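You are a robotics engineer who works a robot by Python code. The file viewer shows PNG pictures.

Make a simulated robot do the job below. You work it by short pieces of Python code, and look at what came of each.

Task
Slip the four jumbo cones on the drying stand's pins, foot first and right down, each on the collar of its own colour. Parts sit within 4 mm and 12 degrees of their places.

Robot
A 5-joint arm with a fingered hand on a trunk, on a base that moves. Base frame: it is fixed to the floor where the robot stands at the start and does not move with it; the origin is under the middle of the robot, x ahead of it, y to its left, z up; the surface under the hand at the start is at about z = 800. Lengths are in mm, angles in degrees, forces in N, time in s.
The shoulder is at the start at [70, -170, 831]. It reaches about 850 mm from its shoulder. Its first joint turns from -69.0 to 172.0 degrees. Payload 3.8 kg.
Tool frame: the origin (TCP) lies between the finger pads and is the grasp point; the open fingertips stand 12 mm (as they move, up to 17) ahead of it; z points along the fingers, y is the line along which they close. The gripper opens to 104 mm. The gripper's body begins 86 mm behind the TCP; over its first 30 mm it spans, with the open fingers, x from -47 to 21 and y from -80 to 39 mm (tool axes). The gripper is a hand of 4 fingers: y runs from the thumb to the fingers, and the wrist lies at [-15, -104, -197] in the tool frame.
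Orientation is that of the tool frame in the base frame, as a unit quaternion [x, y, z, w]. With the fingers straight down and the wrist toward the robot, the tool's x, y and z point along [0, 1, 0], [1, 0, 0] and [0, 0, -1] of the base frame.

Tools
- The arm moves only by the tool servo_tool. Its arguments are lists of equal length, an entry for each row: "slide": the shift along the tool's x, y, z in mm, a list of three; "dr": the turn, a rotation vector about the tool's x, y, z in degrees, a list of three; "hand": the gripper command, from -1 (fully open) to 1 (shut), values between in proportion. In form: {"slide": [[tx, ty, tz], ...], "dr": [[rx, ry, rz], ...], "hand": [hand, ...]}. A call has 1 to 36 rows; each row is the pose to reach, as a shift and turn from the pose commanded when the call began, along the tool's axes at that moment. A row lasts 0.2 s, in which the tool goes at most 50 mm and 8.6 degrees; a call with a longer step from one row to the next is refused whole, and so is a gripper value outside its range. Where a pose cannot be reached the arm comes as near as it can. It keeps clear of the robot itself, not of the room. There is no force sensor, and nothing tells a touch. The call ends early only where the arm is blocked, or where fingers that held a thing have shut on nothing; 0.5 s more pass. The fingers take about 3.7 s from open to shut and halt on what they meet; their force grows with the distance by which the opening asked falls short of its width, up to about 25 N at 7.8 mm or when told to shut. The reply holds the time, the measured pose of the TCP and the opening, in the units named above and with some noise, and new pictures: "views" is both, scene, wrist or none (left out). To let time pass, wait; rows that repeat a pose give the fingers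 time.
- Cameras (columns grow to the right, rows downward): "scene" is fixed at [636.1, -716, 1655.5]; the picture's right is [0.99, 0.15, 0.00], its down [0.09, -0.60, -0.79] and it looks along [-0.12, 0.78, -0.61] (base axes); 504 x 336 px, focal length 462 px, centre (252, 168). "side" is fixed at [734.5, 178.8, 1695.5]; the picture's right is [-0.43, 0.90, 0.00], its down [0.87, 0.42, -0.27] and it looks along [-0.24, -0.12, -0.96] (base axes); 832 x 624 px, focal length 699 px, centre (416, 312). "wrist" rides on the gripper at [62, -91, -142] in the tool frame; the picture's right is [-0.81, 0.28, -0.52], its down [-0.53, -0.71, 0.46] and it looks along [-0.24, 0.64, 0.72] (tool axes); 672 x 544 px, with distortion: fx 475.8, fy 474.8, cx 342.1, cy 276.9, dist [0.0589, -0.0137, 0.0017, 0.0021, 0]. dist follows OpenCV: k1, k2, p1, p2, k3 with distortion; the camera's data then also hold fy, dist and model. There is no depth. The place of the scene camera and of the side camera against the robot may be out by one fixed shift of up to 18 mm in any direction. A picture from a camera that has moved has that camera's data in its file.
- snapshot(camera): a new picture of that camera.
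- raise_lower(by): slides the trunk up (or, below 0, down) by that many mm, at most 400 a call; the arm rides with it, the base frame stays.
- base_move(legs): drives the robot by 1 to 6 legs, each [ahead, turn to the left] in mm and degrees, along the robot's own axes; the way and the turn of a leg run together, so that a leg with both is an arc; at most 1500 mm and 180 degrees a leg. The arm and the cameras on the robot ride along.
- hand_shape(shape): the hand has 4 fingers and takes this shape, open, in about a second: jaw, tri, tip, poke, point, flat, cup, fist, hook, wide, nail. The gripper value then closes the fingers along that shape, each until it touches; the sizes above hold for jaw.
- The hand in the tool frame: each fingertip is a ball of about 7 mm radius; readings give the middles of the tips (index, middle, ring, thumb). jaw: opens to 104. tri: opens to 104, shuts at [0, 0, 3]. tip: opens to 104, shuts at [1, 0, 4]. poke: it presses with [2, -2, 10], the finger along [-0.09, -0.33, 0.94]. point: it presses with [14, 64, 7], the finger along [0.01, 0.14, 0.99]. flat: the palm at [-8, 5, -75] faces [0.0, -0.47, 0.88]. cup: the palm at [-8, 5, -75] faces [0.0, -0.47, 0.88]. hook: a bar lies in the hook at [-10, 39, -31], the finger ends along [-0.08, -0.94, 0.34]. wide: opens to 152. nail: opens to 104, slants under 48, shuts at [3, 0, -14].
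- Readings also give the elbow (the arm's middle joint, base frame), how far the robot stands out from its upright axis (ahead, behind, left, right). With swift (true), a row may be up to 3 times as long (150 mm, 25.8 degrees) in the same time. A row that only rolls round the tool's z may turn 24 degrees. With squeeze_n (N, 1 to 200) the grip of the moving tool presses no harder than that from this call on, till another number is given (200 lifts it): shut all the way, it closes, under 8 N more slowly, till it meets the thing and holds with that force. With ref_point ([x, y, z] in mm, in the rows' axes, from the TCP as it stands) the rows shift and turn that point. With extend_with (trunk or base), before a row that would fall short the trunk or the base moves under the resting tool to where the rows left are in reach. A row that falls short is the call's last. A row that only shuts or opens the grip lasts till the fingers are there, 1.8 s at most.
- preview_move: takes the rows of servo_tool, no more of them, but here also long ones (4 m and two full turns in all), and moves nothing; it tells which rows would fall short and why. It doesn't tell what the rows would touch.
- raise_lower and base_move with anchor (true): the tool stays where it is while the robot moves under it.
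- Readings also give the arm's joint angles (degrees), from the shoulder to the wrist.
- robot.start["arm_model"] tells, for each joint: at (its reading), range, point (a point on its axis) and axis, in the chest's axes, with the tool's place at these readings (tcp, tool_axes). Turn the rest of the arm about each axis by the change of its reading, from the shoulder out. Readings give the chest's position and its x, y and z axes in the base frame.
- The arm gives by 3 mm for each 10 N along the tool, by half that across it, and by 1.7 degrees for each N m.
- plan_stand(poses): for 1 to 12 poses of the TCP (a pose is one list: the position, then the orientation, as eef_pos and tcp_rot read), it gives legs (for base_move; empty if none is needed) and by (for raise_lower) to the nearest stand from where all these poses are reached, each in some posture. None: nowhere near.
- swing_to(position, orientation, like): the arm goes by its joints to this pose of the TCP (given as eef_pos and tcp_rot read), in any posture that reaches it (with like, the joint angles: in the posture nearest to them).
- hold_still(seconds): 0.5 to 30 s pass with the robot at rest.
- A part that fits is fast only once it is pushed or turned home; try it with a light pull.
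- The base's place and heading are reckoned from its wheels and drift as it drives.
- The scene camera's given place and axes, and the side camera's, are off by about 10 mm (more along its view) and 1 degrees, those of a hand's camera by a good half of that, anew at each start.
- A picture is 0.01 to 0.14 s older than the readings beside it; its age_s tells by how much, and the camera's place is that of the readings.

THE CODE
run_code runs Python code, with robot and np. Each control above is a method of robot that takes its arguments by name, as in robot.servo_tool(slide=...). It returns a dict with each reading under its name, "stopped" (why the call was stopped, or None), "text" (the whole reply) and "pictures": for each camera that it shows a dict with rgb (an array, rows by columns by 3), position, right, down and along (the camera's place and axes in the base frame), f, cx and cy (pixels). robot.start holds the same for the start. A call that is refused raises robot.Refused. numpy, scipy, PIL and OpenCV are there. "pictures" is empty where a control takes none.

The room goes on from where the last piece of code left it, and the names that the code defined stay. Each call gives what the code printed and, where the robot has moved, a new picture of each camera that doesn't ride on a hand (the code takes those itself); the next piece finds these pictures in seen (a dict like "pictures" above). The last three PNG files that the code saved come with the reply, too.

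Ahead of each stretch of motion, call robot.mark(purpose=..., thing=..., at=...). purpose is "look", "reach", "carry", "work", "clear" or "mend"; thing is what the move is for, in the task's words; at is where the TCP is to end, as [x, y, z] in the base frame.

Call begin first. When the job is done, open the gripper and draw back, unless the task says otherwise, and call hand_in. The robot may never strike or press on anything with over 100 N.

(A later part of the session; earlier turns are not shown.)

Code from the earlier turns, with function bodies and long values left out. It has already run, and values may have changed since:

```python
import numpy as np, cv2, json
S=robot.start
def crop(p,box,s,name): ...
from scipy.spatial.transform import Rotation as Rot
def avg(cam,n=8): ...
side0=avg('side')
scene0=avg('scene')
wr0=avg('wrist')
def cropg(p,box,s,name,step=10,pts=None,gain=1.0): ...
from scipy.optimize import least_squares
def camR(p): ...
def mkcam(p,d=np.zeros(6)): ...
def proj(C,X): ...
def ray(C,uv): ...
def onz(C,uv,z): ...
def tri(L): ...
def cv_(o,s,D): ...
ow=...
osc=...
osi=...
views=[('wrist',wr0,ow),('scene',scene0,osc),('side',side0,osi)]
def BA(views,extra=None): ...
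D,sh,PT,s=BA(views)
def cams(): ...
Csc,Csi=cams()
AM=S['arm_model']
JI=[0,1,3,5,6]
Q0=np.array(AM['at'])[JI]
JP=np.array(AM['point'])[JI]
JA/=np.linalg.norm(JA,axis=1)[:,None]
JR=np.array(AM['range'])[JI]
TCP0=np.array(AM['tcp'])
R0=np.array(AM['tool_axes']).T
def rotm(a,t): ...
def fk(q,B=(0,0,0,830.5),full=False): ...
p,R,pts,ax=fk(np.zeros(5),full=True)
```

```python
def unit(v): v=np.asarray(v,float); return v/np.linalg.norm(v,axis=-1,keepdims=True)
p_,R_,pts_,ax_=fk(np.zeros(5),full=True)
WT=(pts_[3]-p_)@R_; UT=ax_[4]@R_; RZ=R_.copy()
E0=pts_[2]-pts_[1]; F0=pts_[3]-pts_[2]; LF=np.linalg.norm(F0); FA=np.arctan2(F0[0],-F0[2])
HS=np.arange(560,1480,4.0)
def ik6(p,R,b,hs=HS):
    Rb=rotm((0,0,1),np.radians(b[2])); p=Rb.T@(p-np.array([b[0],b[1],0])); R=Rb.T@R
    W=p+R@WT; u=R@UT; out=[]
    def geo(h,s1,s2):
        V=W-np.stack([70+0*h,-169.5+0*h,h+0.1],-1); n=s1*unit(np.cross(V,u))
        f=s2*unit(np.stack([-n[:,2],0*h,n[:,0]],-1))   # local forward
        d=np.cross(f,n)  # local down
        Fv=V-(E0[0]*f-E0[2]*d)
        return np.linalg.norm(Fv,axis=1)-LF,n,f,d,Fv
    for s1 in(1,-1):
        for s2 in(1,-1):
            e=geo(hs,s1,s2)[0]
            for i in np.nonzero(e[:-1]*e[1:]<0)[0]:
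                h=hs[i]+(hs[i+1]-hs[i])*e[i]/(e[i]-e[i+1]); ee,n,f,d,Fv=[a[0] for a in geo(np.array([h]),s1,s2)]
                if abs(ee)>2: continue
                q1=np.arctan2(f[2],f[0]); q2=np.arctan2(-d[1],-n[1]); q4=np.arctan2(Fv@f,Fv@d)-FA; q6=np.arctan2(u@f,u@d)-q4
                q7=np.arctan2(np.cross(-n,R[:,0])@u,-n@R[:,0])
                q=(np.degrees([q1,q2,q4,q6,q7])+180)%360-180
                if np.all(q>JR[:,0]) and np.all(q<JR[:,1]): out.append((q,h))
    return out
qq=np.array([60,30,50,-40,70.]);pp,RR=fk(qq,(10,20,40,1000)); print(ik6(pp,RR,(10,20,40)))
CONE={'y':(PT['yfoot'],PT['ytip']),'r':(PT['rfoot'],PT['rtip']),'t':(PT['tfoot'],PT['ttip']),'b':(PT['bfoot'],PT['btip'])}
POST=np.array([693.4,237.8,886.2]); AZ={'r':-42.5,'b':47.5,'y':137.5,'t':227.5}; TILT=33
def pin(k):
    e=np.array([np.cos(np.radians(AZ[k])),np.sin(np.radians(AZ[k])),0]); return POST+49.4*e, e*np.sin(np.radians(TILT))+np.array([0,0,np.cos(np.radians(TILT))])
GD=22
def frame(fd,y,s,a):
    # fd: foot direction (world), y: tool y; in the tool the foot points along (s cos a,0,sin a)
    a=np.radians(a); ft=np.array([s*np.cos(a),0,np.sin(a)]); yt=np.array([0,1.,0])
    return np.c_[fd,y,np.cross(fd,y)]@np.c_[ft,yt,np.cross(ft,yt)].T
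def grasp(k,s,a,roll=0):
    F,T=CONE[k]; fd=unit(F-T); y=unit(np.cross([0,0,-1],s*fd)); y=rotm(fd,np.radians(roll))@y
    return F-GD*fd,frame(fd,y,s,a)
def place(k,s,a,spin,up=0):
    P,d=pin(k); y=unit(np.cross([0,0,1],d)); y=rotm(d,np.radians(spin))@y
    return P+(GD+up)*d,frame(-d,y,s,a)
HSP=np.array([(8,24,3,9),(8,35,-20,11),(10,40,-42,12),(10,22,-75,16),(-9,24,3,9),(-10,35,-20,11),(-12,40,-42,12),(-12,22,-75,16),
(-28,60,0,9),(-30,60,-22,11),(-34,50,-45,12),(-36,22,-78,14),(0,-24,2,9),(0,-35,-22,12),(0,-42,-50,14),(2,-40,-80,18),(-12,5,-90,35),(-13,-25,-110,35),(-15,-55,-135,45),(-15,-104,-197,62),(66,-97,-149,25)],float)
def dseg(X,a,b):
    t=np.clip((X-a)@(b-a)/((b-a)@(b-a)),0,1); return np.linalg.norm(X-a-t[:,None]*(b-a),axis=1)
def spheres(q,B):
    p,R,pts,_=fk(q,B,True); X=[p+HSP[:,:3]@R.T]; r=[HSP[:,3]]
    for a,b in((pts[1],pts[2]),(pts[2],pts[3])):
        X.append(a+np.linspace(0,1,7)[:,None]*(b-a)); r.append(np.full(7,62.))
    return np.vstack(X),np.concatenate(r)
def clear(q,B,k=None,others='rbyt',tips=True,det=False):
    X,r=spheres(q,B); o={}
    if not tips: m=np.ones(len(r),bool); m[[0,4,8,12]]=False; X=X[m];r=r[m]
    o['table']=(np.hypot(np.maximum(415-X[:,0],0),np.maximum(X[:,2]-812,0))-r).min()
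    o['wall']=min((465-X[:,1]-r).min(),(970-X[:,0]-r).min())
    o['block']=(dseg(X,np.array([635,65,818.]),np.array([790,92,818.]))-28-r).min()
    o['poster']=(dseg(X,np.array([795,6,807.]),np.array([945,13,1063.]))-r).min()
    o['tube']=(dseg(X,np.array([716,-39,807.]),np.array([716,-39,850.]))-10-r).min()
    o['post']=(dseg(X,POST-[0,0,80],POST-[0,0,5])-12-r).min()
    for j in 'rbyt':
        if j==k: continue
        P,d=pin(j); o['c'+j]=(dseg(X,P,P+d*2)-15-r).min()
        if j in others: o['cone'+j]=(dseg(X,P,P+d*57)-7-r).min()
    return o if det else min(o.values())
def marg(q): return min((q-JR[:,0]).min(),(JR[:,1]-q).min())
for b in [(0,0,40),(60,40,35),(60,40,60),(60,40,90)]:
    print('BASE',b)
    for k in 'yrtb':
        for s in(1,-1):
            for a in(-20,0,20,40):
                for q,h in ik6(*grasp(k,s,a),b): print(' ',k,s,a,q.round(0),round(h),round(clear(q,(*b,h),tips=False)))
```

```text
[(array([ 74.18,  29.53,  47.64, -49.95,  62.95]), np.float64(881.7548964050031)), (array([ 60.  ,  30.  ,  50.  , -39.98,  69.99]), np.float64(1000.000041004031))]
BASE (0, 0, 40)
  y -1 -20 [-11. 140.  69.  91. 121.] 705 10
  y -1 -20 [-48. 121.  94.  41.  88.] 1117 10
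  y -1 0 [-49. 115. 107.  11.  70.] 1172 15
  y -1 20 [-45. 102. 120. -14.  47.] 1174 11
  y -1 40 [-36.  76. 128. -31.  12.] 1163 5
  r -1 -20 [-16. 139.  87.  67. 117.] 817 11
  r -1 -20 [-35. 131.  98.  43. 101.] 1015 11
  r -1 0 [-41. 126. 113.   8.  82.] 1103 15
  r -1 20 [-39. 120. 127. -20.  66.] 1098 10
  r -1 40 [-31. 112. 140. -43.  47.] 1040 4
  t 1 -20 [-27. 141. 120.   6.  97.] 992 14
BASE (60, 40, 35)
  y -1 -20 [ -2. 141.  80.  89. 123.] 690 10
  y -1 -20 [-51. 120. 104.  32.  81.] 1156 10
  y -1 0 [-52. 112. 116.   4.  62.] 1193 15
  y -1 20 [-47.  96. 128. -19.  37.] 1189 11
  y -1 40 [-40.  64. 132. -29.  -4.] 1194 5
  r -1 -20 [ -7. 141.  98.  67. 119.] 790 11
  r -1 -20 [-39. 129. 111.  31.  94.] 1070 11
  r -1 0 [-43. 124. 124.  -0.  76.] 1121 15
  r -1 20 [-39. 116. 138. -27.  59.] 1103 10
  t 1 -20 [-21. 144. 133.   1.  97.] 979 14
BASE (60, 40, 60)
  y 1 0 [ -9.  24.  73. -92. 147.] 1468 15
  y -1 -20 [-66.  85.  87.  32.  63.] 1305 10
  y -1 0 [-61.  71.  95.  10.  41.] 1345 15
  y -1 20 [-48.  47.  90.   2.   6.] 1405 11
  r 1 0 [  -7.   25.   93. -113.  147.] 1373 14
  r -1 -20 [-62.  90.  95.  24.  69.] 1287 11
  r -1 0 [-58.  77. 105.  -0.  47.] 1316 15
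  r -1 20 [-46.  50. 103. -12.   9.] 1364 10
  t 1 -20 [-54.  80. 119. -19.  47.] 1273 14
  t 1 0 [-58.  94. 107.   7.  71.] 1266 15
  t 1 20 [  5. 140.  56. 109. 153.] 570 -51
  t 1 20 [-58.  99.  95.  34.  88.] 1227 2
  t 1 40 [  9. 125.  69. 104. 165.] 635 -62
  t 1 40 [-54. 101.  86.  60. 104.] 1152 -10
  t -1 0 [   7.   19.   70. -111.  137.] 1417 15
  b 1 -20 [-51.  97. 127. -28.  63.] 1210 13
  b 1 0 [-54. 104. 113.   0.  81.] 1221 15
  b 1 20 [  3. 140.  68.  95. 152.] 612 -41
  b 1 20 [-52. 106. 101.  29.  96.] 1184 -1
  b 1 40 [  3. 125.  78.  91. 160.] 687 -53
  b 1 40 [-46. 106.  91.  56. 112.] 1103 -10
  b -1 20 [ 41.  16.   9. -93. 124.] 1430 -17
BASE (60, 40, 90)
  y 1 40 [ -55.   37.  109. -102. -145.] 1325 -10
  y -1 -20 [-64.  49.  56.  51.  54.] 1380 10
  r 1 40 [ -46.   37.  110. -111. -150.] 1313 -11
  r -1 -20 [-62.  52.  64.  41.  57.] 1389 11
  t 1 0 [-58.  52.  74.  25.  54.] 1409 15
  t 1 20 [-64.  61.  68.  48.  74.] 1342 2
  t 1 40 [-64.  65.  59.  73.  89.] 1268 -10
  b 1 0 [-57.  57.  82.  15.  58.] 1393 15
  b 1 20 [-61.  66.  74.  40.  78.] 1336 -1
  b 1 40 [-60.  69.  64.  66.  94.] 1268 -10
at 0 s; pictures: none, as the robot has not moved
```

```python
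import time,itertools
HS2=np.arange(900,1470,10.0)
def report(b,As=(0,10,20),pr=True,mm=6):
    out={}
    for k in 'yrtb':
        out[k]=[]
        for s in(1,-1):
            for a in As:
                G=[(q,h) for q,h in ik6(*grasp(k,s,a),b,HS2) if marg(q)>mm]
                if not G: continue
                Pl=[]
                for sp in range(0,360,10):
                    for q,h in ik6(*place(k,s,a,sp),b,HS2):
                        if marg(q)>mm:
                            c0=clear(q,(*b,h),k,others='')
                            if c0>5: Pl.append((sp,q,h,c0,clear(q,(*b,h),k)))
                if Pl: out[k].append((s,a,G,Pl))
                if pr:
                    print(' ',k,s,a,[(q.round(0),round(h)) for q,h in G])
                    for sp,q,h,c0,c in Pl: print('      ',sp,q.round(0),round(h),round(c0),round(c))
    return out
t=time.time()
RES={}
for b in itertools.product((-60,20,100),(-60,30,120),(30,45,60,75,90)):
    o=report(b,(0,15),False); RES[b]=o
    print(b,{k:[(s,a,len(Pl)) for s,a,G,Pl in v] for k,v in o.items()})
    if time.time()-t>100: break
print(time.time()-t)
```

```text
(-60, -60, 30) {'y': [], 'r': [], 't': [], 'b': []}
(-60, -60, 45) {'y': [], 'r': [(-1, 15, 1)], 't': [], 'b': []}
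(-60, -60, 60) {'y': [], 'r': [(-1, 0, 2), (-1, 15, 6)], 't': [], 'b': [(1, 0, 1)]}
(-60, -60, 75) {'y': [], 'r': [(1, 0, 4), (1, 15, 9), (-1, 0, 2), (-1, 15, 3)], 't': [], 'b': [(1, 0, 5), (1, 15, 3)]}
(-60, -60, 90) {'y': [], 'r': [(-1, 0, 1)], 't': [], 'b': [(1, 0, 10), (1, 15, 7)]}
(-60, 30, 30) {'y': [], 'r': [], 't': [], 'b': []}
(-60, 30, 45) {'y': [(-1, 15, 1)], 'r': [(-1, 0, 2), (-1, 15, 3)], 't': [], 'b': []}
(-60, 30, 60) {'y': [(1, 15, 9)], 'r': [(1, 0, 4), (-1, 15, 6)], 't': [], 'b': [(1, 0, 4), (1, 15, 4)]}
(-60, 30, 75) {'y': [], 'r': [(-1, 0, 1)], 't': [], 'b': [(1, 0, 10), (1, 15, 6)]}
(-60, 30, 90) {'y': [], 'r': [], 't': [(1, 15, 6)], 'b': [(1, 0, 9), (1, 15, 8)]}
(-60, 120, 30) {'y': [(-1, 15, 1)], 'r': [(-1, 0, 1), (-1, 15, 1)], 't': [], 'b': []}
(-60, 120, 45) {'y': [(1, 15, 3), (-1, 15, 2)], 'r': [(-1, 0, 4), (-1, 15, 4)], 't': [], 'b': [(1, 0, 1), (1, 15, 1)]}
(-60, 120, 60) {'y': [(1, 15, 7)], 'r': [(1, 15, 12), (-1, 15, 2)], 't': [], 'b': [(1, 0, 6), (1, 15, 5), (-1, 15, 3)]}
(-60, 120, 75) {'y': [], 'r': [(-1, 15, 1)], 't': [], 'b': [(1, 0, 10)]}
(-60, 120, 90) {'y': [], 'r': [], 't': [(1, 0, 3)], 'b': [(1, 0, 5)]}
(20, -60, 30) {'y': [], 'r': [], 't': [], 'b': []}
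(20, -60, 45) {'y': [], 'r': [(-1, 15, 1)], 't': [], 'b': []}
(20, -60, 60) {'y': [(-1, 15, 1)], 'r': [(-1, 0, 3), (-1, 15, 5)], 't': [], 'b': [(1, 0, 2), (1, 15, 1)]}
(20, -60, 75) {'y': [], 'r': [(-1, 0, 2), (-1, 15, 1)], 't': [(1, 15, 2)], 'b': [(1, 0, 8), (1, 15, 7), (-1, 0, 1)]}
(20, -60, 90) {'y': [], 'r': [(-1, 0, 1)], 't': [], 'b': [(1, 0, 11), (1, 15, 11)]}
(20, 30, 30) {'y': [], 'r': [], 't': [], 'b': []}
(20, 30, 45) {'y': [], 'r': [(-1, 0, 2), (-1, 15, 2)], 't': [], 'b': [(1, 0, 1)]}
(20, 30, 60) {'y': [(1, 15, 10)], 'r': [(1, 0, 3), (-1, 15, 4)], 't': [(1, 15, 1)], 'b': [(1, 0, 6), (1, 15, 5), (-1, 15, 4)]}
(20, 30, 75) {'y': [], 'r': [(-1, 15, 3)], 't': [], 'b': [(1, 0, 12), (1, 15, 12)]}
(20, 30, 90) {'y': [], 'r': [], 't': [], 'b': [(1, 0, 8), (1, 15, 12)]}
(20, 120, 30) {'y': [], 'r': [], 't': [], 'b': []}
(20, 120, 45) {'y': [(1, 0, 4), (-1, 15, 1)], 'r': [(-1, 0, 2), (-1, 15, 5)], 't': [], 'b': [(1, 0, 2), (1, 15, 2)]}
(20, 120, 60) {'y': [(1, 15, 10), (-1, 15, 2)], 'r': [(1, 15, 7), (-1, 15, 2)], 't': [], 'b': [(1, 0, 10), (1, 15, 8), (-1, 0, 1)]}
(20, 120, 75) {'y': [], 'r': [], 't': [], 'b': []}
(20, 120, 90) {'y': [], 'r': [], 't': [(1, 0, 2)], 'b': [(1, 0, 5)]}
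(100, -60, 30) {'y': [], 'r': [], 't': [], 'b': []}
(100, -60, 45) {'y': [], 'r': [], 't': [], 'b': []}
(100, -60, 60) {'y': [], 'r': [(-1, 0, 2), (-1, 15, 3)], 't': [(1, 15, 1)], 'b': [(1, 0, 2), (1, 15, 1)]}
(100, -60, 75) {'y': [], 'r': [(-1, 0, 2), (-1, 15, 2)], 't': [(1, 15, 5)], 'b': [(1, 0, 10), (1, 15, 8)]}
(100, -60, 90) {'y': [], 'r': [], 't': [], 'b': [(1, 0, 9), (1, 15, 13)]}
(100, 30, 30) {'y': [], 'r': [], 't': [], 'b': []}
(100, 30, 45) {'y': [], 'r': [(-1, 15, 4)], 't': [], 'b': []}
(100, 30, 60) {'y': [(1, 0, 8)], 'r': [], 't': [(1, 15, 5)], 'b': [(1, 0, 9), (1, 15, 7), (-1, 15, 3)]}
(100, 30, 75) {'y': [], 'r': [], 't': [], 'b': [(1, 0, 11)]}
(100, 30, 90) {'y': [], 'r': [], 't': [(1, 0, 1)], 'b': [(1, 0, 6)]}
(100, 120, 30) {'y': [], 'r': [(-1, 15, 1)], 't': [], 'b': []}
(100, 120, 45) {'y': [], 'r': [(-1, 15, 4)], 't': [(1, 15, 1)], 'b': [(1, 0, 4), (1, 15, 4)]}
(100, 120, 60) {'y': [(-1, 15, 3)], 'r': [(1, 0, 2), (-1, 15, 1)], 't': [], 'b': []}
(100, 120, 75) {'y': [], 'r': [], 't': [], 'b': []}
(100, 120, 90) {'y': [], 'r': [], 't': [], 'b': [(1, 0, 4)]}
5.836298704147339
at 0 s; pictures: none, as the robot has not moved
```

```python
for xy in [(-6,0),(60,60),(-100,0)]:
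  print('XY',xy)
  for k in 'yrtb':
    for s in (1,-1):
      for a in (0,15,30):
        line=''
        for th in range(0,131,10):
            b=(*xy,th)
            G=[h for q,h in ik6(*grasp(k,s,a),b,HS2) if marg(q)>5]
            n=0
            for sp in range(0,360,10):
                for q,h in ik6(*place(k,s,a,sp),b,np.arange(700,1470,10.)):
                    if marg(q)>5 and clear(q,(*b,h),k,others='')>3: n+=1
            line+=' %s%2d'%('G' if G else '.',n)
        print(k,'%2d %2d'%(s,a),line)
```

```text
XY (-6, 0)
y  1  0  . 0 . 0 . 0 . 0 . 0 . 0 G 9 . 8 . 8 . 6 . 4 . 2 . 0 . 0
y  1 15  . 0 . 0 . 0 . 1 . 0 . 0 .11 G11 . 7 . 6 . 4 . 3 . 3 . 0
y  1 30  . 0 . 0 . 0 . 1 . 0 . 0 .10 .11 . 8 . 6 . 3 . 3 . 2 . 4
y -1  0  . 0 . 0 . 0 G 0 G 0 G 0 G 0 G 0 G 0 G 0 G 0 . 0 . 0 . 0
y -1 15  . 0 . 0 . 0 G 0 G 0 G 2 G 4 G 2 . 4 . 2 . 1 . 1 . 0 . 0
y -1 30  . 0 . 0 . 1 G 2 G 0 G 1 G 7 . 7 . 7 . 6 . 4 . 5 . 4 . 1
r  1  0  . 0 . 0 . 1 . 0 . 0 . 4 . 3 . 2 . 4 . 5 . 6 . 3 . 2 . 1
r  1 15  . 0 . 0 . 0 . 0 . 1 . 6 . 9 G 7 . 6 . 6 . 1 . 3 . 4 . 2
r  1 30  . 0 . 0 . 1 . 0 . 0 . 4 .12 .11 . 9 . 0 . 0 . 3 . 5 . 7
r -1  0  . 0 . 1 . 0 . 0 G 0 G 2 G 0 G 1 G 1 G 0 . 0 . 0 . 0 . 0
r -1 15  . 0 . 0 . 0 . 0 G 1 G 6 G 5 G 3 . 3 . 2 . 1 . 1 . 1 . 4
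r -1 30  . 0 . 0 . 0 . 0 G 1 G 5 G 5 . 7 . 4 . 0 . 0 . 0 . 3 . 3
t  1  0  . 0 . 0 . 0 . 0 . 0 G 0 G 0 G 0 G 0 G 0 G 2 G 3 . 2 . 0
t  1 15  . 0 . 0 . 0 . 0 . 0 G 0 G 0 G 1 G 0 G 3 G 4 G 5 . 4 . 3
t  1 30  . 0 . 0 . 0 . 0 . 0 . 2 G 5 G10 G 9 G11 G 4 G 3 . 2 . 2
t -1  0  . 0 . 0 . 0 . 0 . 0 . 0 . 0 . 0 . 0 . 0 . 1 . 2 . 1 . 0
t -1 15  . 0 . 0 . 0 . 0 . 0 . 0 G 0 . 0 . 1 . 2 . 4 . 4 . 2 . 1
t -1 30  . 0 . 0 . 0 . 0 . 0 . 1 G 6 . 7 . 6 . 4 . 5 . 3 . 3 . 2
b  1  0  . 0 . 0 . 1 . 0 . 0 G 1 G 3 G10 G13 G10 G 4 G 4 . 4 . 3
b  1 15  . 0 . 0 . 0 . 0 . 0 . 2 G 4 G 8 G11 G10 G 9 G 5 G 3 . 6
b  1 30  . 0 . 0 . 0 . 0 . 2 . 1 G 7 G 7 G 7 G 6 G 5 G 3 . 3 . 8
b -1  0  . 0 . 0 . 0 . 0 . 0 . 0 . 0 G 1 . 2 . 1 . 1 . 0 . 0 . 0
b -1 15  . 0 . 0 . 0 . 0 . 0 . 1 . 3 . 6 . 1 . 1 . 1 . 2 . 6 . 3
b -1 30  . 0 . 0 . 0 . 0 . 1 . 3 . 5 . 5 . 4 . 2 . 2 . 1 . 4 . 5
XY (60, 60)
y  1  0  . 0 . 0 . 0 . 0 . 0 .10 .10 . 9 . 7 . 5 . 5 . 4 . 0 . 0
y  1 15  . 0 . 0 . 0 . 0 . 0 .12 G12 . 7 . 5 . 3 . 2 . 2 . 1 . 0
y  1 30  . 0 . 0 . 0 . 1 . 0 . 7 .12 . 6 G 4 G 2 . 1 . 0 . 1 . 0
y -1  0  . 0 . 0 . 0 G 0 G 0 G 0 . 0 G 0 G 0 . 0 . 0 . 0 . 0 . 0
y -1 15  . 0 . 0 G 0 G 0 G 0 G 2 G 1 . 3 . 4 . 3 . 3 . 3 . 1 . 0
y -1 30  . 0 . 0 . 0 G 0 G 1 G 5 . 8 . 7 . 5 . 2 . 2 . 2 . 3 . 2
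r  1  0  . 0 . 0 . 0 . 1 . 2 . 3 G 1 . 3 . 5 . 7 . 2 . 1 . 0 . 0
r  1 15  . 0 . 1 . 1 . 1 . 2 . 8 . 4 . 4 . 7 . 3 . 0 . 0 . 1 . 2
r  1 30  . 0 . 1 . 0 . 0 . 2 .11 .14 .10 G 1 G 0 . 0 . 0 . 0 . 1
r -1  0  . 0 . 0 . 0 G 0 G 3 G 2 G 1 G 0 G 0 . 0 . 0 . 0 . 0 . 0
r -1 15  . 0 . 0 . 0 G 0 G 3 G 5 G 2 G 2 . 4 . 1 . 0 . 0 . 0 . 0
r -1 30  . 0 . 0 . 0 . 0 G 4 G 6 .10 . 3 . 0 . 0 . 0 . 0 . 0 . 1
t  1  0  . 0 . 0 . 0 . 0 G 0 G 0 G 0 . 0 . 0 G 1 G 2 . 1 . 2 . 1
t  1 15  . 0 . 0 . 0 . 0 G 0 G 0 G 3 . 5 . 5 . 1 . 1 G 2 . 2 . 1
t  1 30  . 0 . 0 . 0 . 0 . 0 G 8 G 8 . 7 . 6 . 6 . 2 G 2 . 1 . 0
t -1  0  . 0 . 0 . 0 . 0 . 0 . 0 G 0 . 0 . 0 . 0 . 2 . 2 . 1 . 0
t -1 15  . 0 . 0 . 0 . 0 . 0 . 0 . 1 . 2 . 2 . 2 . 1 . 2 . 2 . 2
t -1 30  . 0 . 0 . 0 . 0 . 0 . 3 . 8 . 8 . 6 . 4 . 2 . 2 . 1 . 1
b  1  0  . 0 . 0 . 0 . 0 . 0 G 2 G 8 G11 G10 G 8 G 3 . 3 . 3 . 3
b  1 15  . 0 . 0 . 0 . 0 . 0 G 3 G 9 G12 .13 . 8 G 5 G 2 G 0 . 0
b  1 30  . 0 . 0 . 1 . 0 . 0 G 0 G 6 G10 . 9 . 8 . 6 G 3 G 2 . 2
b -1  0  . 0 . 0 . 0 . 0 . 0 . 0 . 2 . 0 . 0 . 0 . 2 . 0 . 0 . 0
b -1 15  . 0 . 0 . 0 . 0 . 1 . 6 G 2 . 3 . 1 . 2 . 2 . 3 . 1 . 0
b -1 30  . 0 . 0 . 0 . 0 . 0 . 4 . 3 . 2 . 2 . 1 . 3 . 3 . 2 . 3
XY (-100, 0)
y  1  0  . 0 . 0 . 0 . 0 . 0 . 0 G 4 . 7 . 8 . 4 . 0 . 1 . 0 . 0
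y  1 15  . 0 . 0 . 0 . 0 . 0 . 1 G 7 G 8 . 6 . 5 . 3 . 2 . 1 . 0
y  1 30  . 0 . 0 . 1 . 0 . 0 . 1 . 8 .15 .10 . 8 . 6 . 2 . 3 . 2
y -1  0  . 0 . 0 . 0 . 0 G 0 G 0 G 0 G 0 G 0 G 0 G 0 G 0 . 0 . 0
y -1 15  . 0 . 0 . 0 . 0 G 0 G 1 G 5 G 0 G 0 G 0 G 0 G 0 . 1 . 0
y -1 30  . 0 . 0 . 0 G 0 G 0 G 3 G 3 G 4 . 5 . 6 . 5 . 6 . 3 . 3
r  1  0  . 0 . 0 . 0 . 0 . 0 . 3 G 9 G 3 . 3 . 7 . 4 . 3 . 3 . 4
r  1 15  . 0 . 0 . 1 . 1 . 1 . 2 . 7 G 8 . 7 . 6 . 3 . 4 . 5 . 4
r  1 30  . 0 . 0 . 0 . 0 . 1 . 3 . 9 .16 .14 .11 .10 . 8 . 4 . 0
r -1  0  . 0 . 1 . 0 . 0 G 2 G 3 G 3 G 1 G 1 G 0 G 0 G 0 . 0 . 1
r -1 15  . 0 . 0 . 0 . 1 G 0 G 5 G 6 G 4 G 0 G 1 . 2 G 3 . 5 . 4
r -1 30  . 0 . 0 . 0 . 0 G 3 G 4 G 6 G 9 . 3 . 5 . 6 . 8 . 7 . 4
t  1  0  . 0 . 0 . 0 . 0 . 0 G 0 G 0 G 0 G 0 G 0 G 4 G 5 G 1 . 0
t  1 15  . 0 . 0 . 0 . 0 . 0 . 0 G 0 G 0 G 3 G 5 G 7 G 7 . 4 . 2
t  1 30  . 0 . 0 . 0 . 0 . 0 . 0 . 3 G 5 G 8 G 9 . 6 . 7 . 4 . 2
t -1  0  . 0 . 0 . 0 . 0 . 0 . 0 . 0 G 0 . 0 . 0 . 3 . 2 . 0 . 0
t -1 15  . 0 . 0 . 0 . 0 . 0 . 0 . 0 . 0 . 0 . 2 . 7 . 3 . 1 . 0
t -1 30  . 0 . 0 . 0 . 0 . 0 . 0 . 2 . 4 . 4 .10 . 5 . 3 . 2 . 2
b  1  0  . 0 . 0 . 0 . 0 . 1 . 1 G 4 G 6 G 9 G11 G11 G 7 G 4 . 6
b  1 15  . 0 . 0 . 0 . 0 . 1 . 1 G 4 G 6 G 7 G12 G10 . 9 . 8 . 5
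b  1 30  . 0 . 0 . 0 . 0 . 0 . 0 . 3 G 2 G 5 G 7 G 7 . 6 . 3 . 0
b -1  0  . 0 . 0 . 0 . 0 . 0 . 0 . 0 G 0 . 0 . 0 . 0 . 0 . 0 . 0
b -1 15  . 0 . 0 . 0 . 0 . 2 . 1 . 4 . 2 . 6 . 5 . 4 . 3 . 3 . 0
b -1 30  . 0 . 0 . 0 . 0 . 0 . 0 . 2 . 4 . 8 . 7 . 5 . 5 . 4 . 0
at 0 s; pictures: none, as the robot has not moved
```

```python
HS3=np.arange(600,1487,3.0)
def show(b,k,s,a,mm=4):
    print('==',b,k,s,a,'G:',[(q.round(0),round(h)) for q,h in ik6(*grasp(k,s,a),b,HS3)])
    for sp in range(0,360,10):
        for q,h in ik6(*place(k,s,a,sp),b,HS3):
            c0=clear(q,(*b,h),k,others='')
            if marg(q)>mm and c0>0:
                p,R=fk(q,(*b,h)); print('    ',sp,q.round(0),round(h),round(c0),round(clear(q,(*b,h),k)),'z',R[:,2])
for k in 'yrtb': show((-60,0,68),k,1,15)
for k in 'yr': show((-60,0,60),k,-1,15)
for k in 'tb': show((-60,0,95),k,1,15)
```

```text
== (-60, 0, 68) y 1 15 G: [(array([ -4.,  33.,  61., -82., 157.]), 1440)]
     220 [-18. 108. 118. -67.   2.] 944 14 14 z [ 0.98 -0.06  0.19]
     250 [-11.  51.  87. -11. -60.] 1274 32 30 z [ 0.92  0.39 -0.04]
     260 [-24.  78.  96.  -8. -34.] 1193 32 25 z [ 0.85  0.51 -0.13]
     270 [-30.  87.  91.   5. -27.] 1190 32 14 z [ 0.76  0.62 -0.22]
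     280 [-20. 139.  26.  86.  24.] 641 13 8 z [ 0.64  0.7  -0.31]
     280 [-35.  95.  84.  20. -22.] 1182 33 8 z [ 0.64  0.7  -0.31]
     290 [-20. 134.  32.  88.  17.] 713 35 9 z [ 0.51  0.76 -0.4 ]
     290 [-38. 101.  76.  36. -19.] 1162 35 9 z [ 0.51  0.76 -0.4 ]
     300 [-24. 129.  38.  90.   9.] 800 35 8 z [ 0.37  0.8  -0.48]
     300 [-39. 108.  67.  54. -15.] 1119 35 8 z [ 0.37  0.8  -0.48]
== (-60, 0, 68) r 1 15 G: [(array([ -2.,  34.,  75., -99., 156.]), 1370)]
     0 [ 15.  47.  67. -55.   4.] 1304 23 22 z [ 0.49 -0.45 -0.74]
     10 [  8.  48.  68. -41.   8.] 1327 25 14 z [ 0.6  -0.32 -0.74]
     20 [-46. 105.  88. -36.  82.] 1191 26 8 z [ 0.68 -0.18 -0.71]
     20 [  0.  52.  71. -29.  13.] 1316 26 8 z [ 0.68 -0.18 -0.71]
     30 [ 23.  38.  15.  20. -10.] 1442 29 9 z [ 0.74 -0.02 -0.67]
     40 [ 9. 43. 35. 20. -2.] 1400 29 8 z [ 0.77  0.13 -0.62]
     50 [ 3. 48. 42. 27.  2.] 1352 28 7 z [ 0.78  0.29 -0.55]
     60 [-0. 53. 43. 38.  5.] 1303 18 8 z [ 0.76  0.44 -0.48]
     350 [ 53.  53.  76. -98. -22.] 995 19 19 z [ 0.37 -0.57 -0.74]
     350 [ 26.  47.  68. -73.  -1.] 1236 22 21 z [ 0.37 -0.57 -0.74]
== (-60, 0, 68) t 1 15 G: [(array([-55.,  98.,  71.,  51.,  91.]), 1198)]
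== (-60, 0, 68) b 1 15 G: [(array([-23., 136.,  21., 115., 137.]), 632), (array([-51., 104.,  75.,  46.,  98.]), 1162)]
     300 [ 31.  35.  47. -43. -55.] 1341 35 8 z [ 0.8  -0.37 -0.48]
     320 [-59. 125.  72.  -2.  61.] 1188 28 8 z [ 0.78 -0.07 -0.62]
     320 [ 112.   39.   32.  -96. -101.] 759 10 8 z [ 0.78 -0.07 -0.62]
     330 [-49. 119.  70.  13.  51.] 1142 28 10 z [ 0.73  0.09 -0.67]
     330 [ 127.   41.    7.  -86. -108.] 765 28 10 z [ 0.74  0.09 -0.67]
     340 [-40. 134.  18.  76.  64.] 804 24 15 z [ 0.66  0.23 -0.71]
     340 [-42. 116.  63.  30.  46.] 1089 24 15 z [ 0.66  0.23 -0.71]
== (-60, 0, 60) y -1 15 G: [(array([-50.,  75.,  88.,   7.,  37.]), 1310)]
     120 [-16. 109. 113. -50. 162.] 941 11 -14 z [ 0.37  0.8  -0.48]
     120 [  6.  66. 111. -49. 114.] 1014 8 -14 z [ 0.37  0.8  -0.48]
     130 [-15. 101. 108. -35. 152.] 989 4 -16 z [ 0.22  0.8  -0.56]
     130 [ -1.  59. 100. -30. 108.] 1130 4 -16 z [ 0.22  0.8  -0.56]
     130 [27. 26. 13. 35. 71.] 1428 4 -16 z [ 0.22  0.8  -0.56]
== (-60, 0, 60) r -1 15 G: [(array([-49.,  83.,  97.,  -3.,  45.]), 1271)]
     250 [ 18.  44.  84. -74. 160.] 1206 21 -13 z [ 0.71  0.58 -0.4 ]
     260 [ 10.  44.  79. -53. 163.] 1259 28 -1 z [ 0.64  0.7  -0.31]
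     270 [-61. 122.  89. -40. -97.] 1171 28 11 z [ 0.55  0.81 -0.22]
     270 [  6.  44.  72. -34. 163.] 1287 28 11 z [ 0.55  0.81 -0.22]
     280 [ -35.  103.   94.  -31. -129.] 1089 27 25 z [ 0.43  0.89 -0.13]
     280 [ 11.  39.  50.  -6. 156.] 1348 27 25 z [ 0.43  0.89 -0.13]
     280 [ 16.  36.  37.   2. 151.] 1377 27 25 z [ 0.43  0.89 -0.13]
     290 [ -20.   87.   90.  -19. -151.] 1077 21 21 z [ 0.3   0.95 -0.04]
     300 [ -12.   76.   81.   -3. -167.] 1091 12 12 z [0.16 0.99 0.05]
== (-60, 0, 95) t 1 15 G: [(array([-58.,  65.,  42.,  66.,  80.]), 1291)]
     10 [  27.   62.   22. -101.   60.] 1256 25 14 z [-0.32 -0.6  -0.74]
     20 [ 17.  58.  31. -99.  64.] 1296 26 8 z [-0.18 -0.68 -0.71]
     30 [   5.   57.   44. -101.   67.] 1303 29 9 z [-0.02 -0.74 -0.67]
     40 [  -6.   59.   58. -103.   70.] 1289 29 8 z [ 0.13 -0.77 -0.62]
     50 [ -17.   63.   70. -105.   73.] 1267 28 7 z [ 0.29 -0.78 -0.56]
     60 [ -27.   67.   79. -106.   77.] 1245 28 8 z [ 0.44 -0.76 -0.48]
     70 [ -39.   73.   87. -107.   82.] 1224 27 9 z [ 0.58 -0.71 -0.4 ]
     80 [ -51.   79.   92. -107.   90.] 1208 10 10 z [ 0.7  -0.64 -0.31]
== (-60, 0, 95) b 1 15 G: [(array([-56.,  69.,  48.,  58.,  84.]), 1289)]
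     260 [ 29.  79.  61. -98. -42.] 951 1 1 z [ 0.51 -0.85 -0.13]
     260 [ 12.  68.  53. -85. -22.] 1145 1 1 z [ 0.51 -0.85 -0.13]
     270 [  7.  60.  47. -68. -16.] 1266 32 14 z [ 0.62 -0.76 -0.22]
     280 [  5.  56.  39. -50. -15.] 1343 33 8 z [ 0.7  -0.64 -0.31]
     290 [ 10.  52.  24. -29. -21.] 1402 35 9 z [ 0.76 -0.51 -0.4 ]
     320 [-50.  78.  55.   1.  34.] 1329 28 8 z [ 0.78 -0.07 -0.62]
     330 [-43.  74.  45.  19.  25.] 1331 28 10 z [ 0.73  0.09 -0.67]
     330 [ 121.   72.   43. -107. -117.] 814 18 10 z [ 0.74  0.09 -0.67]
     340 [-40.  74.  35.  38.  22.] 1307 24 15 z [ 0.66  0.23 -0.71]
     340 [ 130.   74.   35. -107. -124.] 841 24 15 z [ 0.66  0.23 -0.71]
     350 [-39.  77.  23.  59.  22.] 1249 22 21 z [ 0.57  0.37 -0.74]
     350 [ 138.   78.   24. -106. -132.] 893 22 21 z [ 0.57  0.37 -0.73]
at 0 s; pictures: none, as the robot has not moved
```

```python
def jac(q,B):
    p,R,pts,ax=fk(q,B,True); return p,R,np.cross(ax,p-pts).T*np.pi/180,ax.T
def score_place(q,B,k):
    p,R,Jv,Jw=jac(q,B); P,d=pin(k); e1=R[:,1]; e2=np.cross(d,e1)
    J=np.vstack([Jv,e1@Jw,e2@Jw]); Ji=np.linalg.inv(J)
    up=Ji[:,:3]@(d*30); pert=np.sqrt(((Ji*np.array([8,8,8,4,4]))**2).sum(1))
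    m=min(marg(q+t*up+sg*pert) for t in(0,1) for sg in(1,-1))
    sp=np.sqrt(((d@Jw@Ji*np.array([8,8,8,4,4]))**2).sum())
    return m,max(pert.max(),np.abs(up).max()),sp,abs(d@Jw@up)
def score_grasp(q,B):
    p,R,Jv,Jw=jac(q,B); xh=unit(np.cross(R[:,1],[0,0,1]))
    J=np.vstack([Jv,Jw[2],xh@Jw*0.3,R[:,1]@Jw*0.3,np.eye(5)*0.03]); Ji=np.linalg.pinv(J)[:,:4]
    w=np.array([8,8,8,3]); pert=np.sqrt(((Ji*w)**2).sum(1)); rot=np.sqrt(((Jw[:2]@Ji*w)**2).sum())
    up=Ji[:,2]*40
    return min(marg(q+t*up+sg*pert) for t in (0,1) for sg in(1,-1)),pert.max(),rot
HS4=np.arange(1050,1460,5.0)
def best(b,k,As=(10,15,20),ss=(1,),rolls=(0,),allp=False):
    out=[]
    for s in ss:
      for a in As:
        G=[]
        for ro in rolls:
            for q,h in ik6(*grasp(k,s,a,ro),b,HS4):
                m,pe,rot=score_grasp(q,(*b,h))
                if m>2: G.append((m-abs(ro)*.3,ro,q,h,pe,rot))
        if not G: continue
        g=max(G,key=lambda x:x[0])
        for sp in range(0,360,8):
            for q,h in ik6(*place(k,s,a,sp),b,HS4):
                m,pe,spn,spu=score_place(q,(*b,h),k)
                if m<2: continue
                c=clear(q,(*b,h),k,others='')
                if c<8: continue
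                out.append((min(m,g[0],12)-max(pe-10,0)*.5,s,a,g,sp,q,h,m,pe,spn,spu,c))
    out.sort(key=lambda x:-x[0])
    return out if allp else (out[0] if out else None)
t=time.time(); R2={}
for b in itertools.product((-120,-60,-6,50,100),(-120,-60,0,60,120),range(55,106,5)):
    R2[b]={k:best(b,k,(12,20),rolls=(-5,0,5)) for k in 'yrtb'}
    if time.time()-t>200: break
print(time.time()-t)
for b,o in R2.items():
    sc=[round(o[k][0]) if o[k] else -99 for k in 'yrtb']
    if sorted(sc)[1]>0: print(b,sc)
```

```text
33.042917013168335
(-120, -60, 75) [12, 12, -99, 12]
(-120, -60, 80) [6, 12, -99, 6]
(-120, -60, 85) [2, 6, 7, 12]
(-120, 0, 65) [12, 12, -99, 12]
(-120, 0, 70) [12, 12, -99, 12]
(-120, 0, 75) [8, 12, 10, 12]
(-120, 0, 80) [-99, 5, 2, 12]
(-120, 60, 60) [12, 12, -99, 12]
(-120, 60, 65) [12, 12, -99, 12]
(-120, 60, 70) [12, 12, 8, 12]
(-120, 60, 75) [-99, 11, 3, 12]
(-120, 120, 55) [12, 12, -99, 12]
(-120, 120, 60) [12, 12, 12, 12]
(-120, 120, 65) [12, 12, 7, 12]
(-120, 120, 70) [4, 12, -1, 11]
(-60, -120, 75) [12, 10, -99, 12]
(-60, -120, 80) [11, 11, -99, 11]
(-60, -60, 70) [12, 11, -99, 12]
(-60, -60, 75) [11, 12, -99, 12]
(-60, 0, 65) [12, 12, -99, 12]
(-60, 0, 70) [12, 12, -99, 12]
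(-60, 60, 55) [12, 1, -99, 12]
(-60, 60, 60) [12, 12, -99, 12]
(-60, 60, 65) [12, 12, -99, 12]
(-60, 60, 70) [1, 11, -99, 11]
(-60, 120, 55) [12, 12, -99, 12]
(-60, 120, 60) [12, 12, 3, 11]
(-60, 120, 65) [2, 12, -99, 9]
(-6, -120, 75) [8, 1, -99, 12]
(-6, -120, 80) [5, 6, 12, 12]
(-6, -120, 85) [-99, 3, 12, 12]
(-6, -60, 70) [8, 2, 12, 12]
(-6, -60, 75) [6, 6, 11, 12]
(-6, -60, 80) [-99, 3, 10, 12]
(-6, 0, 65) [9, 3, 11, 12]
(-6, 0, 70) [8, 6, 9, 12]
(-6, 0, 75) [-99, 5, 7, 11]
(-6, 60, 60) [12, 6, -99, 12]
(-6, 60, 65) [9, 8, 7, 11]
(-6, 60, 70) [-99, 6, 5, 9]
(-6, 120, 55) [12, 10, -99, 12]
(-6, 120, 60) [11, 11, 4, 9]
(50, -120, 75) [1, -99, 12, 12]
(50, -60, 70) [3, -99, 11, 12]
(50, 0, 65) [5, -99, 9, 12]
(50, 0, 70) [3, -99, 7, 11]
(50, 60, 55) [2, -99, 9, 12]
(50, 60, 60) [7, -99, 6, 11]
(50, 60, 65) [5, -4, 4, 9]
(50, 120, 55) [9, -99, 3, 9]
(50, 120, 60) [6, 4, 1, 6]
(100, 60, 60) [2, -99, 1, 10]
at 0 s; pictures: none, as the robot has not moved
```

```python
def det(b,k,As,rolls,n=6):
    o=best(b,k,As,rolls=rolls,allp=True); print('==',b,k)
    for sc,s,a,g,sp,q,h,m,pe,spn,spu,c in o[:n]:
        print('  %.0f a%d | G m%.0f roll%d %s h%d pe%.0f rot%.1f | sp%d %s h%d m%.0f pe%.0f spn%.0f spu%.0f c%.0f/%.0f'%(sc,a,g[0],g[1],g[2].round(0),g[3],g[4],g[5],sp,q.round(0),h,m,pe,spn,spu,c,clear(q,(*b,h),k)))
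for b in [(-6,0,68),(-120,120,61),(-120,40,71)]:
    for k in 'yrtb': det(b,k,(5,10,15,20,25),(-6,-3,0,3,6),8)
```

```text
4 spu3 c16/16
  12 a5 | G m13 roll-6 [-50.  93.  93.  21.  82.] h1226 pe6 rot5.0 | sp296 [ 24.  44.  93. -79. -55.] h1133 m30 pe6 spn2 spu0 c25/-10
  12 a5 | G m13 roll-6 [-50.  93.  93.  21.  82.] h1226 pe6 rot5.0 | sp304 [ 13.  39.  81. -54. -51.] h1282 m52 pe6 spn3 spu1 c22/-7
  12 a5 | G m13 roll-6 [-50.  93.  93.  21.  82.] h1226 pe6 rot5.0 | sp312 [ 20.  30.  41. -16. -59.] h1446 m33 pe7 spn2 spu1 c18/-9
  12 a5 | G m13 roll-6 [-50.  93.  93.  21.  82.] h1226 pe6 rot5.0 | sp352 [-31. 100.  76.  26.  24.] h1129 m32 pe8 spn5 spu3 c15/15
  12 a10 | G m13 roll-6 [-50.  95.  90.  28.  86.] h1213 pe5 rot4.3 | sp0 [-29. 106.  66.  46.  32.] h1065 m33 pe5 spn3 spu3 c19/19
  12 a10 | G m13 roll-6 [-50.  95.  90.  28.  86.] h1213 pe5 rot4.3 | sp296 [ 24.  41.  88. -77. -53.] h1178 m32 pe5 spn2 spu0 c31/-1
  12 a10 | G m13 roll-6 [-50.  95.  90.  28.  86.] h1213 pe5 rot4.3 | sp304 [ 16.  36.  71. -49. -50.] h1333 m57 pe6 spn3 spu1 c28/1
== (-120, 120, 61) y
  12 a5 | G m21 roll-6 [ 10.  38.  33. -71. 135.] h1431 pe7 rot1.6 | sp248 [ -9.  52.  67.  20. -67.] h1280 m49 pe9 spn2 spu3 c28/26
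  12 a5 | G m21 roll-6 [ 10.  38.  33. -71. 135.] h1431 pe7 rot1.6 | sp256 [-18.  66.  75.  19. -54.] h1224 m40 pe7 spn4 spu6 c25/21
  12 a5 | G m21 roll-6 [ 10.  38.  33. -71. 135.] h1431 pe7 rot1.6 | sp264 [-23.  76.  75.  26. -45.] h1191 m34 pe9 spn5 spu8 c23/13
  12 a5 | G m21 roll-6 [ 10.  38.  33. -71. 135.] h1431 pe7 rot1.6 | sp272 [-27.  84.  72.  36. -38.] h1163 m31 pe8 spn5 spu9 c23/3
  12 a5 | G m21 roll-6 [ 10.  38.  33. -71. 135.] h1431 pe7 rot1.6 | sp280 [-29.  92.  67.  47. -33.] h1129 m31 pe8 spn5 spu7 c24/-3
  12 a5 | G m21 roll-6 [ 10.  38.  33. -71. 135.] h1431 pe7 rot1.6 | sp288 [-30.  99.  59.  61. -27.] h1075 m32 pe6 spn5 spu5 c25/-6
  12 a10 | G m25 roll-3 [  7.  37.  35. -66. 141.] h1445 pe7 rot1.4 | sp248 [-12.  55.  73.  11. -61.] h1273 m47 pe8 spn2 spu3 c30/29
  12 a10 | G m25 roll-3 [  7.  37.  35. -66. 141.] h1445 pe7 rot1.4 | sp256 [-20.  69.  79.  13. -48.] h1221 m37 pe9 spn5 spu7 c29/24
== (-120, 120, 61) r
  12 a5 | G m23 roll0 [ 15.  35.  32. -70. 137.] h1443 pe7 rot1.5 | sp352 [ 24.  52.  68. -64. -10.] h1195 m41 pe9 spn7 spu4 c15/15
  12 a10 | G m25 roll0 [  7.  36.  45. -74. 143.] h1429 pe5 rot1.1 | sp352 [ 24.  48.  57. -54.  -8.] h1267 m43 pe10 spn8 spu4 c19/18
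  12 a15 | G m20 roll0 [  0.  37.  58. -79. 149.] h1404 pe4 rot1.0 | sp64 [-4. 74. 45. 48. 25.] h1127 m36 pe7 spn5 spu1 c8/8
  12 a15 | G m20 roll0 [  0.  37.  58. -79. 149.] h1404 pe4 rot1.0 | sp344 [ 34.  47.  50. -62. -11.] h1249 m37 pe9 spn5 spu2 c23/19
  12 a20 | G m14 roll0 [ -6.  40.  69. -84. 154.] h1372 pe3 rot1.0 | sp64 [-8. 81. 46. 50. 35.] h1083 m38 pe7 spn5 spu2 c19/15
  12 a20 | G m14 roll0 [ -6.  40.  69. -84. 154.] h1372 pe3 rot1.0 | sp56 [-11.  77.  51.  39.  33.] h1145 m41 pe10 spn7 spu1 c29/15
  12 a5 | G m23 roll0 [ 15.  35.  32. -70. 137.] h1443 pe7 rot1.5 | sp56 [ 4. 58. 37. 42.  3.] h1243 m27 pe11 spn5 spu0 c13/-9
  11 a15 | G m20 roll0 [  0.  37.  58. -79. 149.] h1404 pe4 rot1.0 | sp352 [ 29.  44.  41. -42.  -8.] h1334 m25 pe12 spn7 spu4 c22/21
== (-120, 120, 61) t
  10 a20 | G m12 roll-6 [-51.  99.  47.  85.  91.] h1087 pe3 rot2.7 | sp88 [-49. 113. 107. -94.  91.] h1079 m10 pe11 spn3 spu5 c9/9
  2 a25 | G m11 roll0 [-53. 104.  42.  92.  98.] h1055 pe3 rot2.5 | sp88 [-56. 115. 105. -91. 101.] h1121 m3 pe11 spn3 spu5 c21/21
== (-120, 120, 61) b
  12 a5 | G m13 roll-6 [-50.  98.  67.  52.  81.] h1169 pe3 rot3.1 | sp288 [ 30.  46.  73. -63. -62.] h1143 m47 pe6 spn1 spu0 c25/-6
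  12 a5 | G m13 roll-6 [-50.  98.  67.  52.  81.] h1169 pe3 rot3.1 | sp296 [ 25.  39.  51. -34. -61.] h1309 m43 pe5 spn2 spu1 c25/-10
  12 a5 | G m13 roll-6 [-50.  98.  67.  52.  81.] h1169 pe3 rot3.1 | sp328 [-39. 112.  67.  17.  33.] h1090 m21 pe9 spn5 spu2 c15/-1
  12 a10 | G m13 roll-6 [-50. 100.  63.  60.  86.] h1143 pe3 rot3.0 | sp288 [ 32.  44.  68. -62. -61.] h1176 m48 pe6 spn1 spu0 c31/2
  12 a10 | G m13 roll-6 [-50. 100.  63.  60.  86.] h1143 pe3 rot3.0 | sp296 [ 32.  36.  36. -28. -63.] h1350 m26 pe8 spn2 spu1 c31/-1
  12 a10 | G m13 roll-6 [-50. 100.  63.  60.  86.] h1143 pe3 rot3.0 | sp328 [-43. 115.  63.  22.  39.] h1094 m17 pe8 spn4 spu2 c21/4
  12 a15 | G m14 roll-6 [-49. 101.  59.  68.  91.] h1111 pe3 rot2.9 | sp288 [ 34.  42.  61. -60. -59.] h1211 m50 pe5 spn1 spu0 c35/9
  12 a15 | G m14 roll-6 [-49. 101.  59.  68.  91.] h1111 pe3 rot2.9 | sp328 [-47. 118.  58.  28.  45.] h1094 m14 pe7 spn3 spu2 c28/9
== (-120, 40, 71) y
  12 a10 | G m13 roll-6 [ 11.  37.  25. -68. 146.] h1446 pe8 rot2.1 | sp256 [-15.  59.  67.  15. -54.] h1283 m43 pe8 spn3 spu4 c29/24
  12 a10 | G m13 roll-6 [ 11.  37.  25. -68. 146.] h1446 pe8 rot2.1 | sp264 [-23.  71.  70.  19. -43.] h1241 m33 pe8 spn4 spu7 c28/17
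  12 a10 | G m13 roll-6 [ 11.  37.  25. -68. 146.] h1446 pe8 rot2.1 | sp272 [-29.  80.  68.  28. -36.] h1214 m28 pe8 spn5 spu9 c27/7
  12 a10 | G m13 roll-6 [ 11.  37.  25. -68. 146.] h1446 pe8 rot2.1 | sp280 [-32.  87.  64.  39. -30.] h1185 m26 pe9 spn5 spu8 c29/2
  12 a10 | G m13 roll-6 [ 11.  37.  25. -68. 146.] h1446 pe8 rot2.1 | sp288 [-35.  94.  57.  52. -26.] h1148 m25 pe8 spn5 spu6 c31/2
  12 a10 | G m13 roll-6 [ 11.  37.  25. -68. 146.] h1446 pe8 rot2.1 | sp296 [-36. 101.  48.  68. -20.] h1085 m26 pe5 spn4 spu5 c31/-1
  12 a15 | G m14 roll-6 [  3.  38.  39. -73. 152.] h1436 pe6 rot1.3 | sp256 [-19.  64.  73.   7. -46.] h1269 m38 pe9 spn4 spu4 c32/27
  12 a15 | G m14 roll-6 [  3.  38.  39. -73. 152.] h1436 pe6 rot1.3 | sp288 [-38.  96.  59.  49. -22.] h1161 m21 pe9 spn5 spu7 c35/9
== (-120, 40, 71) r
  12 a10 | G m20 roll-3 [ 12.  36.  34. -75. 147.] h1432 pe7 rot1.5 | sp56 [ 6. 57. 25. 46.  6.] h1270 m14 pe9 spn4 spu1 c20/-1
  12 a10 | G m20 roll-3 [ 12.  36.  34. -75. 147.] h1432 pe7 rot1.5 | sp344 [ 41.  57.  58. -79. -15.] h1107 m33 pe6 spn3 spu0 c20/15
  12 a10 | G m20 roll-3 [ 12.  36.  34. -75. 147.] h1432 pe7 rot1.5 | sp344 [ 38.  57.  57. -77. -13.] h1131 m35 pe6 spn3 spu1 c20/15
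  12 a15 | G m15 roll-3 [  5.  37.  47. -81. 153.] h1413 pe5 rot1.1 | sp64 [-0. 66. 30. 52. 18.] h1197 m21 pe7 spn4 spu0 c8/8
  12 a15 | G m15 roll-3 [  5.  37.  47. -81. 153.] h1413 pe5 rot1.1 | sp344 [ 35.  52.  43. -62.  -6.] h1244 m29 pe9 spn4 spu2 c23/19
  12 a5 | G m14 roll-6 [ 16.  37.  30. -79. 142.] h1417 pe7 rot1.8 | sp352 [ 22.  56.  61. -64.  -4.] h1204 m43 pe10 spn7 spu4 c15/15
  12 a15 | G m15 roll-3 [  5.  37.  47. -81. 153.] h1413 pe5 rot1.1 | sp56 [-1. 62. 33. 42. 16.] h1248 m21 pe10 spn5 spu0 c28/7
  11 a10 | G m20 roll-3 [ 12.  36.  34. -75. 147.] h1432 pe7 rot1.5 | sp352 [ 24.  52.  51. -54.  -2.] h1268 m34 pe11 spn8 spu4 c19/18
== (-120, 40, 71) t
  10 a20 | G m12 roll-6 [-50.  92.  45.  80.  93.] h1124 pe3 rot2.9 | sp88 [-42. 104. 104. -95.  82.] h1071 m13 pe14 spn4 spu6 c9/9
  8 a25 | G m14 roll-6 [-49.  94.  41.  89.  98.] h1083 pe3 rot3.0 | sp88 [-46. 105. 103. -92.  89.] h1105 m10 pe15 spn4 spu7 c21/21
== (-120, 40, 71) b
  12 a5 | G m13 roll-6 [-50.  92.  64.  48.  83.] h1194 pe4 rot3.3 | sp288 [ 31.  52.  67. -64. -57.] h1127 m47 pe6 spn1 spu1 c25/-6
  12 a5 | G m13 roll-6 [-50.  92.  64.  48.  83.] h1194 pe4 rot3.3 | sp296 [ 25.  45.  49. -38. -54.] h1281 m40 pe5 spn2 spu1 c25/-10
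  12 a5 | G m13 roll-6 [-50.  92.  64.  48.  83.] h1194 pe4 rot3.3 | sp336 [-38. 105.  55.  29.  31.] h1093 m21 pe7 spn4 spu3 c17/4
  12 a10 | G m14 roll-6 [-50.  94.  60.  56.  87.] h1169 pe3 rot3.2 | sp288 [ 33.  49.  61. -63. -56.] h1159 m48 pe6 spn1 spu1 c31/2
  12 a10 | G m14 roll-6 [-50.  94.  60.  56.  87.] h1169 pe3 rot3.2 | sp296 [ 32.  42.  36. -33. -56.] h1318 m23 pe8 spn2 spu0 c31/-1
  12 a10 | G m14 roll-6 [-50.  94.  60.  56.  87.] h1169 pe3 rot3.2 | sp328 [-46. 110.  58.  19.  41.] h1129 m13 pe8 spn4 spu1 c21/4
  12 a10 | G m14 roll-6 [-50.  94.  60.  56.  87.] h1169 pe3 rot3.2 | sp336 [-42. 109.  50.  35.  38.] h1084 m18 pe6 spn4 spu3 c22/8
  12 a15 | G m14 roll-6 [-49.  95.  56.  64.  92.] h1140 pe3 rot3.1 | sp288 [ 36.  47.  54. -61. -55.] h1191 m43 pe6 spn1 spu1 c35/9
at 0 s; pictures: none, as the robot has not moved
```

```python
for k in 'yrt': det((-6,0,68),k,(5,10,15,20,25),(-6,-3,0,3,6),5)
for xy in [(-6,0),(-60,0),(-100,0)]:
  for th in (75,85,95,105):
    det((*xy,th),'t',(10,15,20),(-6,-3,0,3,6),3)
```

```text
== (-6, 0, 68) y
  11 a10 | G m11 roll-3 [ -8.  30.  68. -91. 156.] h1442 pe3 rot1.2 | sp256 [-15.  45.  86.  -2. -69.] h1321 m47 pe8 spn2 spu1 c29/24
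  11 a10 | G m11 roll-3 [ -8.  30.  68. -91. 156.] h1442 pe3 rot1.2 | sp304 [-40. 103.  76.  49. -23.] h1166 m22 pe7 spn6 spu6 c28/1
  11 a10 | G m11 roll-3 [ -8.  30.  68. -91. 156.] h1442 pe3 rot1.2 | sp312 [-40. 109.  69.  63. -20.] h1124 m22 pe5 spn5 spu4 c24/-1
  11 a10 | G m11 roll-3 [ -8.  30.  68. -91. 156.] h1442 pe3 rot1.2 | sp296 [-39.  98.  82.  36. -27.] h1192 m22 pe10 spn7 spu9 c31/-1
  10 a10 | G m11 roll-3 [ -8.  30.  68. -91. 156.] h1442 pe3 rot1.2 | sp264 [-24.  66.  97.  -5. -50.] h1245 m34 pe12 spn7 spu3 c28/17
== (-6, 0, 68) r
  10 a10 | G m10 roll3 [ -4.  28.  72. -93. 157.] h1429 pe3 rot1.0 | sp352 [ 18.  51.  91. -89.   1.] h1177 m14 pe9 spn8 spu5 c19/18
  9 a5 | G m11 roll0 [  1.  27.  62. -92. 152.] h1446 pe4 rot1.1 | sp0 [ 11.  56.  97. -83.   4.] h1162 m12 pe13 spn11 spu8 c16/16
  5 a15 | G m5 roll6 [ -9.  30.  82. -94. 163.] h1406 pe3 rot1.0 | sp64 [ 0. 45. 36. 48. -3.] h1365 m24 pe10 spn4 spu3 c8/8
  5 a15 | G m5 roll6 [ -9.  30.  82. -94. 163.] h1406 pe3 rot1.0 | sp344 [  39.   51.   87. -106.  -10.] h1065 m5 pe5 spn4 spu1 c23/19
  5 a15 | G m5 roll6 [ -9.  30.  82. -94. 163.] h1406 pe3 rot1.0 | sp344 [ 26.  49.  84. -95.  -1.] h1173 m12 pe7 spn6 spu3 c23/19
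== (-6, 0, 68) t
  10 a25 | G m10 roll-6 [-53.  92.  76.  55.  92.] h1194 pe3 rot3.2 | sp208 [-24.  70.  59.  74. -45.] h1191 m31 pe7 spn5 spu11 c14/14
  10 a25 | G m10 roll-6 [-53.  92.  76.  55.  92.] h1194 pe3 rot3.2 | sp216 [-27.  77.  58.  79. -44.] h1156 m25 pe8 spn6 spu11 c20/20
  10 a25 | G m10 roll-6 [-53.  92.  76.  55.  92.] h1194 pe3 rot3.2 | sp224 [-28.  84.  57.  85. -44.] h1120 m19 pe8 spn7 spu11 c26/26
  10 a25 | G m10 roll-6 [-53.  92.  76.  55.  92.] h1194 pe3 rot3.2 | sp232 [-30.  92.  54.  92. -44.] h1079 m11 pe9 spn8 spu12 c33/33
  10 a20 | G m10 roll-6 [-53.  91.  78.  49.  88.] h1214 pe4 rot3.3 | sp224 [-25.  84.  55.  89. -44.] h1095 m15 pe8 spn6 spu10 c14/14
== (-6, 0, 75) t
  8 a20 | G m8 roll-6 [-55.  82.  72.  51.  84.] h1252 pe3 rot3.3 | sp224 [-29.  76.  43.  96. -51.] h1155 m10 pe7 spn7 spu11 c14/14
  4 a20 | G m8 roll-6 [-55.  82.  72.  51.  84.] h1252 pe3 rot3.3 | sp232 [-32.  83.  41. 101. -51.] h1117 m4 pe7 spn7 spu11 c20/20
== (-6, 0, 85) t
== (-6, 0, 95) t
  -2 a20 | G m7 roll-6 [-55.  59.  46.  66.  76.] h1317 pe3 rot3.1 | sp32 [  -3.   50.   54. -101.   80.] h1376 m4 pe22 spn9 spu11 c31/17
== (-6, 0, 105) t
  8 a20 | G m11 roll-6 [-51.  49.  27.  78.  75.] h1326 pe3 rot2.9 | sp48 [-21.  50.  56. -94.  89.] h1399 m11 pe17 spn6 spu8 c30/15
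  6 a20 | G m11 roll-6 [-51.  49.  27.  78.  75.] h1326 pe3 rot2.9 | sp56 [-31.  54.  69. -99.  91.] h1363 m7 pe13 spn5 spu7 c29/14
  4 a20 | G m11 roll-6 [-51.  49.  27.  78.  75.] h1326 pe3 rot2.9 | sp64 [ -40.   58.   80. -103.   94.] h1328 m4 pe11 spn5 spu7 c28/15
== (-60, 0, 75) t
== (-60, 0, 85) t
== (-60, 0, 95) t
  3 a20 | G m10 roll-6 [-53.  63.  33.  78.  81.] h1264 pe3 rot3.0 | sp48 [ -16.   60.   67. -100.   77.] h1302 m8 pe19 spn11 spu15 c30/15
  3 a20 | G m10 roll-6 [-53.  63.  33.  78.  81.] h1264 pe3 rot3.0 | sp56 [ -24.   64.   76. -102.   80.] h1280 m7 pe18 spn10 spu14 c29/15
  0 a20 | G m10 roll-6 [-53.  63.  33.  78.  81.] h1264 pe3 rot3.0 | sp40 [ -7.  57.  57. -98.  75.] h1324 m8 pe26 spn14 spu18 c31/17
== (-60, 0, 105) t
  6 a20 | G m8 roll0 [-55.  57.  20.  86.  83.] h1259 pe3 rot2.6 | sp64 [-37.  59.  68. -92.  91.] h1327 m7 pe13 spn6 spu9 c28/15
  5 a15 | G m9 roll0 [-55.  55.  24.  77.  78.] h1291 pe3 rot2.6 | sp64 [-36.  60.  67. -97.  87.] h1309 m7 pe14 spn7 spu10 c28/9
  5 a15 | G m9 roll0 [-55.  55.  24.  77.  78.] h1291 pe3 rot2.6 | sp56 [-26.  57.  56. -93.  83.] h1335 m12 pe19 spn8 spu12 c28/7
== (-100, 0, 75) t
  7 a20 | G m12 roll-6 [-51.  89.  50.  72.  92.] h1162 pe3 rot3.0 | sp88 [-36. 101. 106. -99.  76.] h1058 m9 pe14 spn4 spu7 c9/9
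== (-100, 0, 85) t
== (-100, 0, 95) t
  2 a15 | G m12 roll-6 [-51.  65.  24.  82.  81.] h1236 pe3 rot2.9 | sp24 [  16.   65.   35. -100.   57.] h1220 m4 pe15 spn12 spu16 c27/8
  -2 a10 | G m12 roll-6 [-51.  63.  28.  74.  76.] h1269 pe3 rot2.9 | sp32 [   7.   67.   46. -106.   55.] h1189 m3 pe20 spn17 spu21 c28/-0
== (-100, 0, 105) t
  6 a10 | G m7 roll3 [-57.  59.  19.  78.  79.] h1262 pe3 rot2.5 | sp16 [ 25.  79.  13. -98.  44.] h1107 m6 pe6 spn5 spu6 c24/4
at 0 s; pictures: none, as the robot has not moved
```

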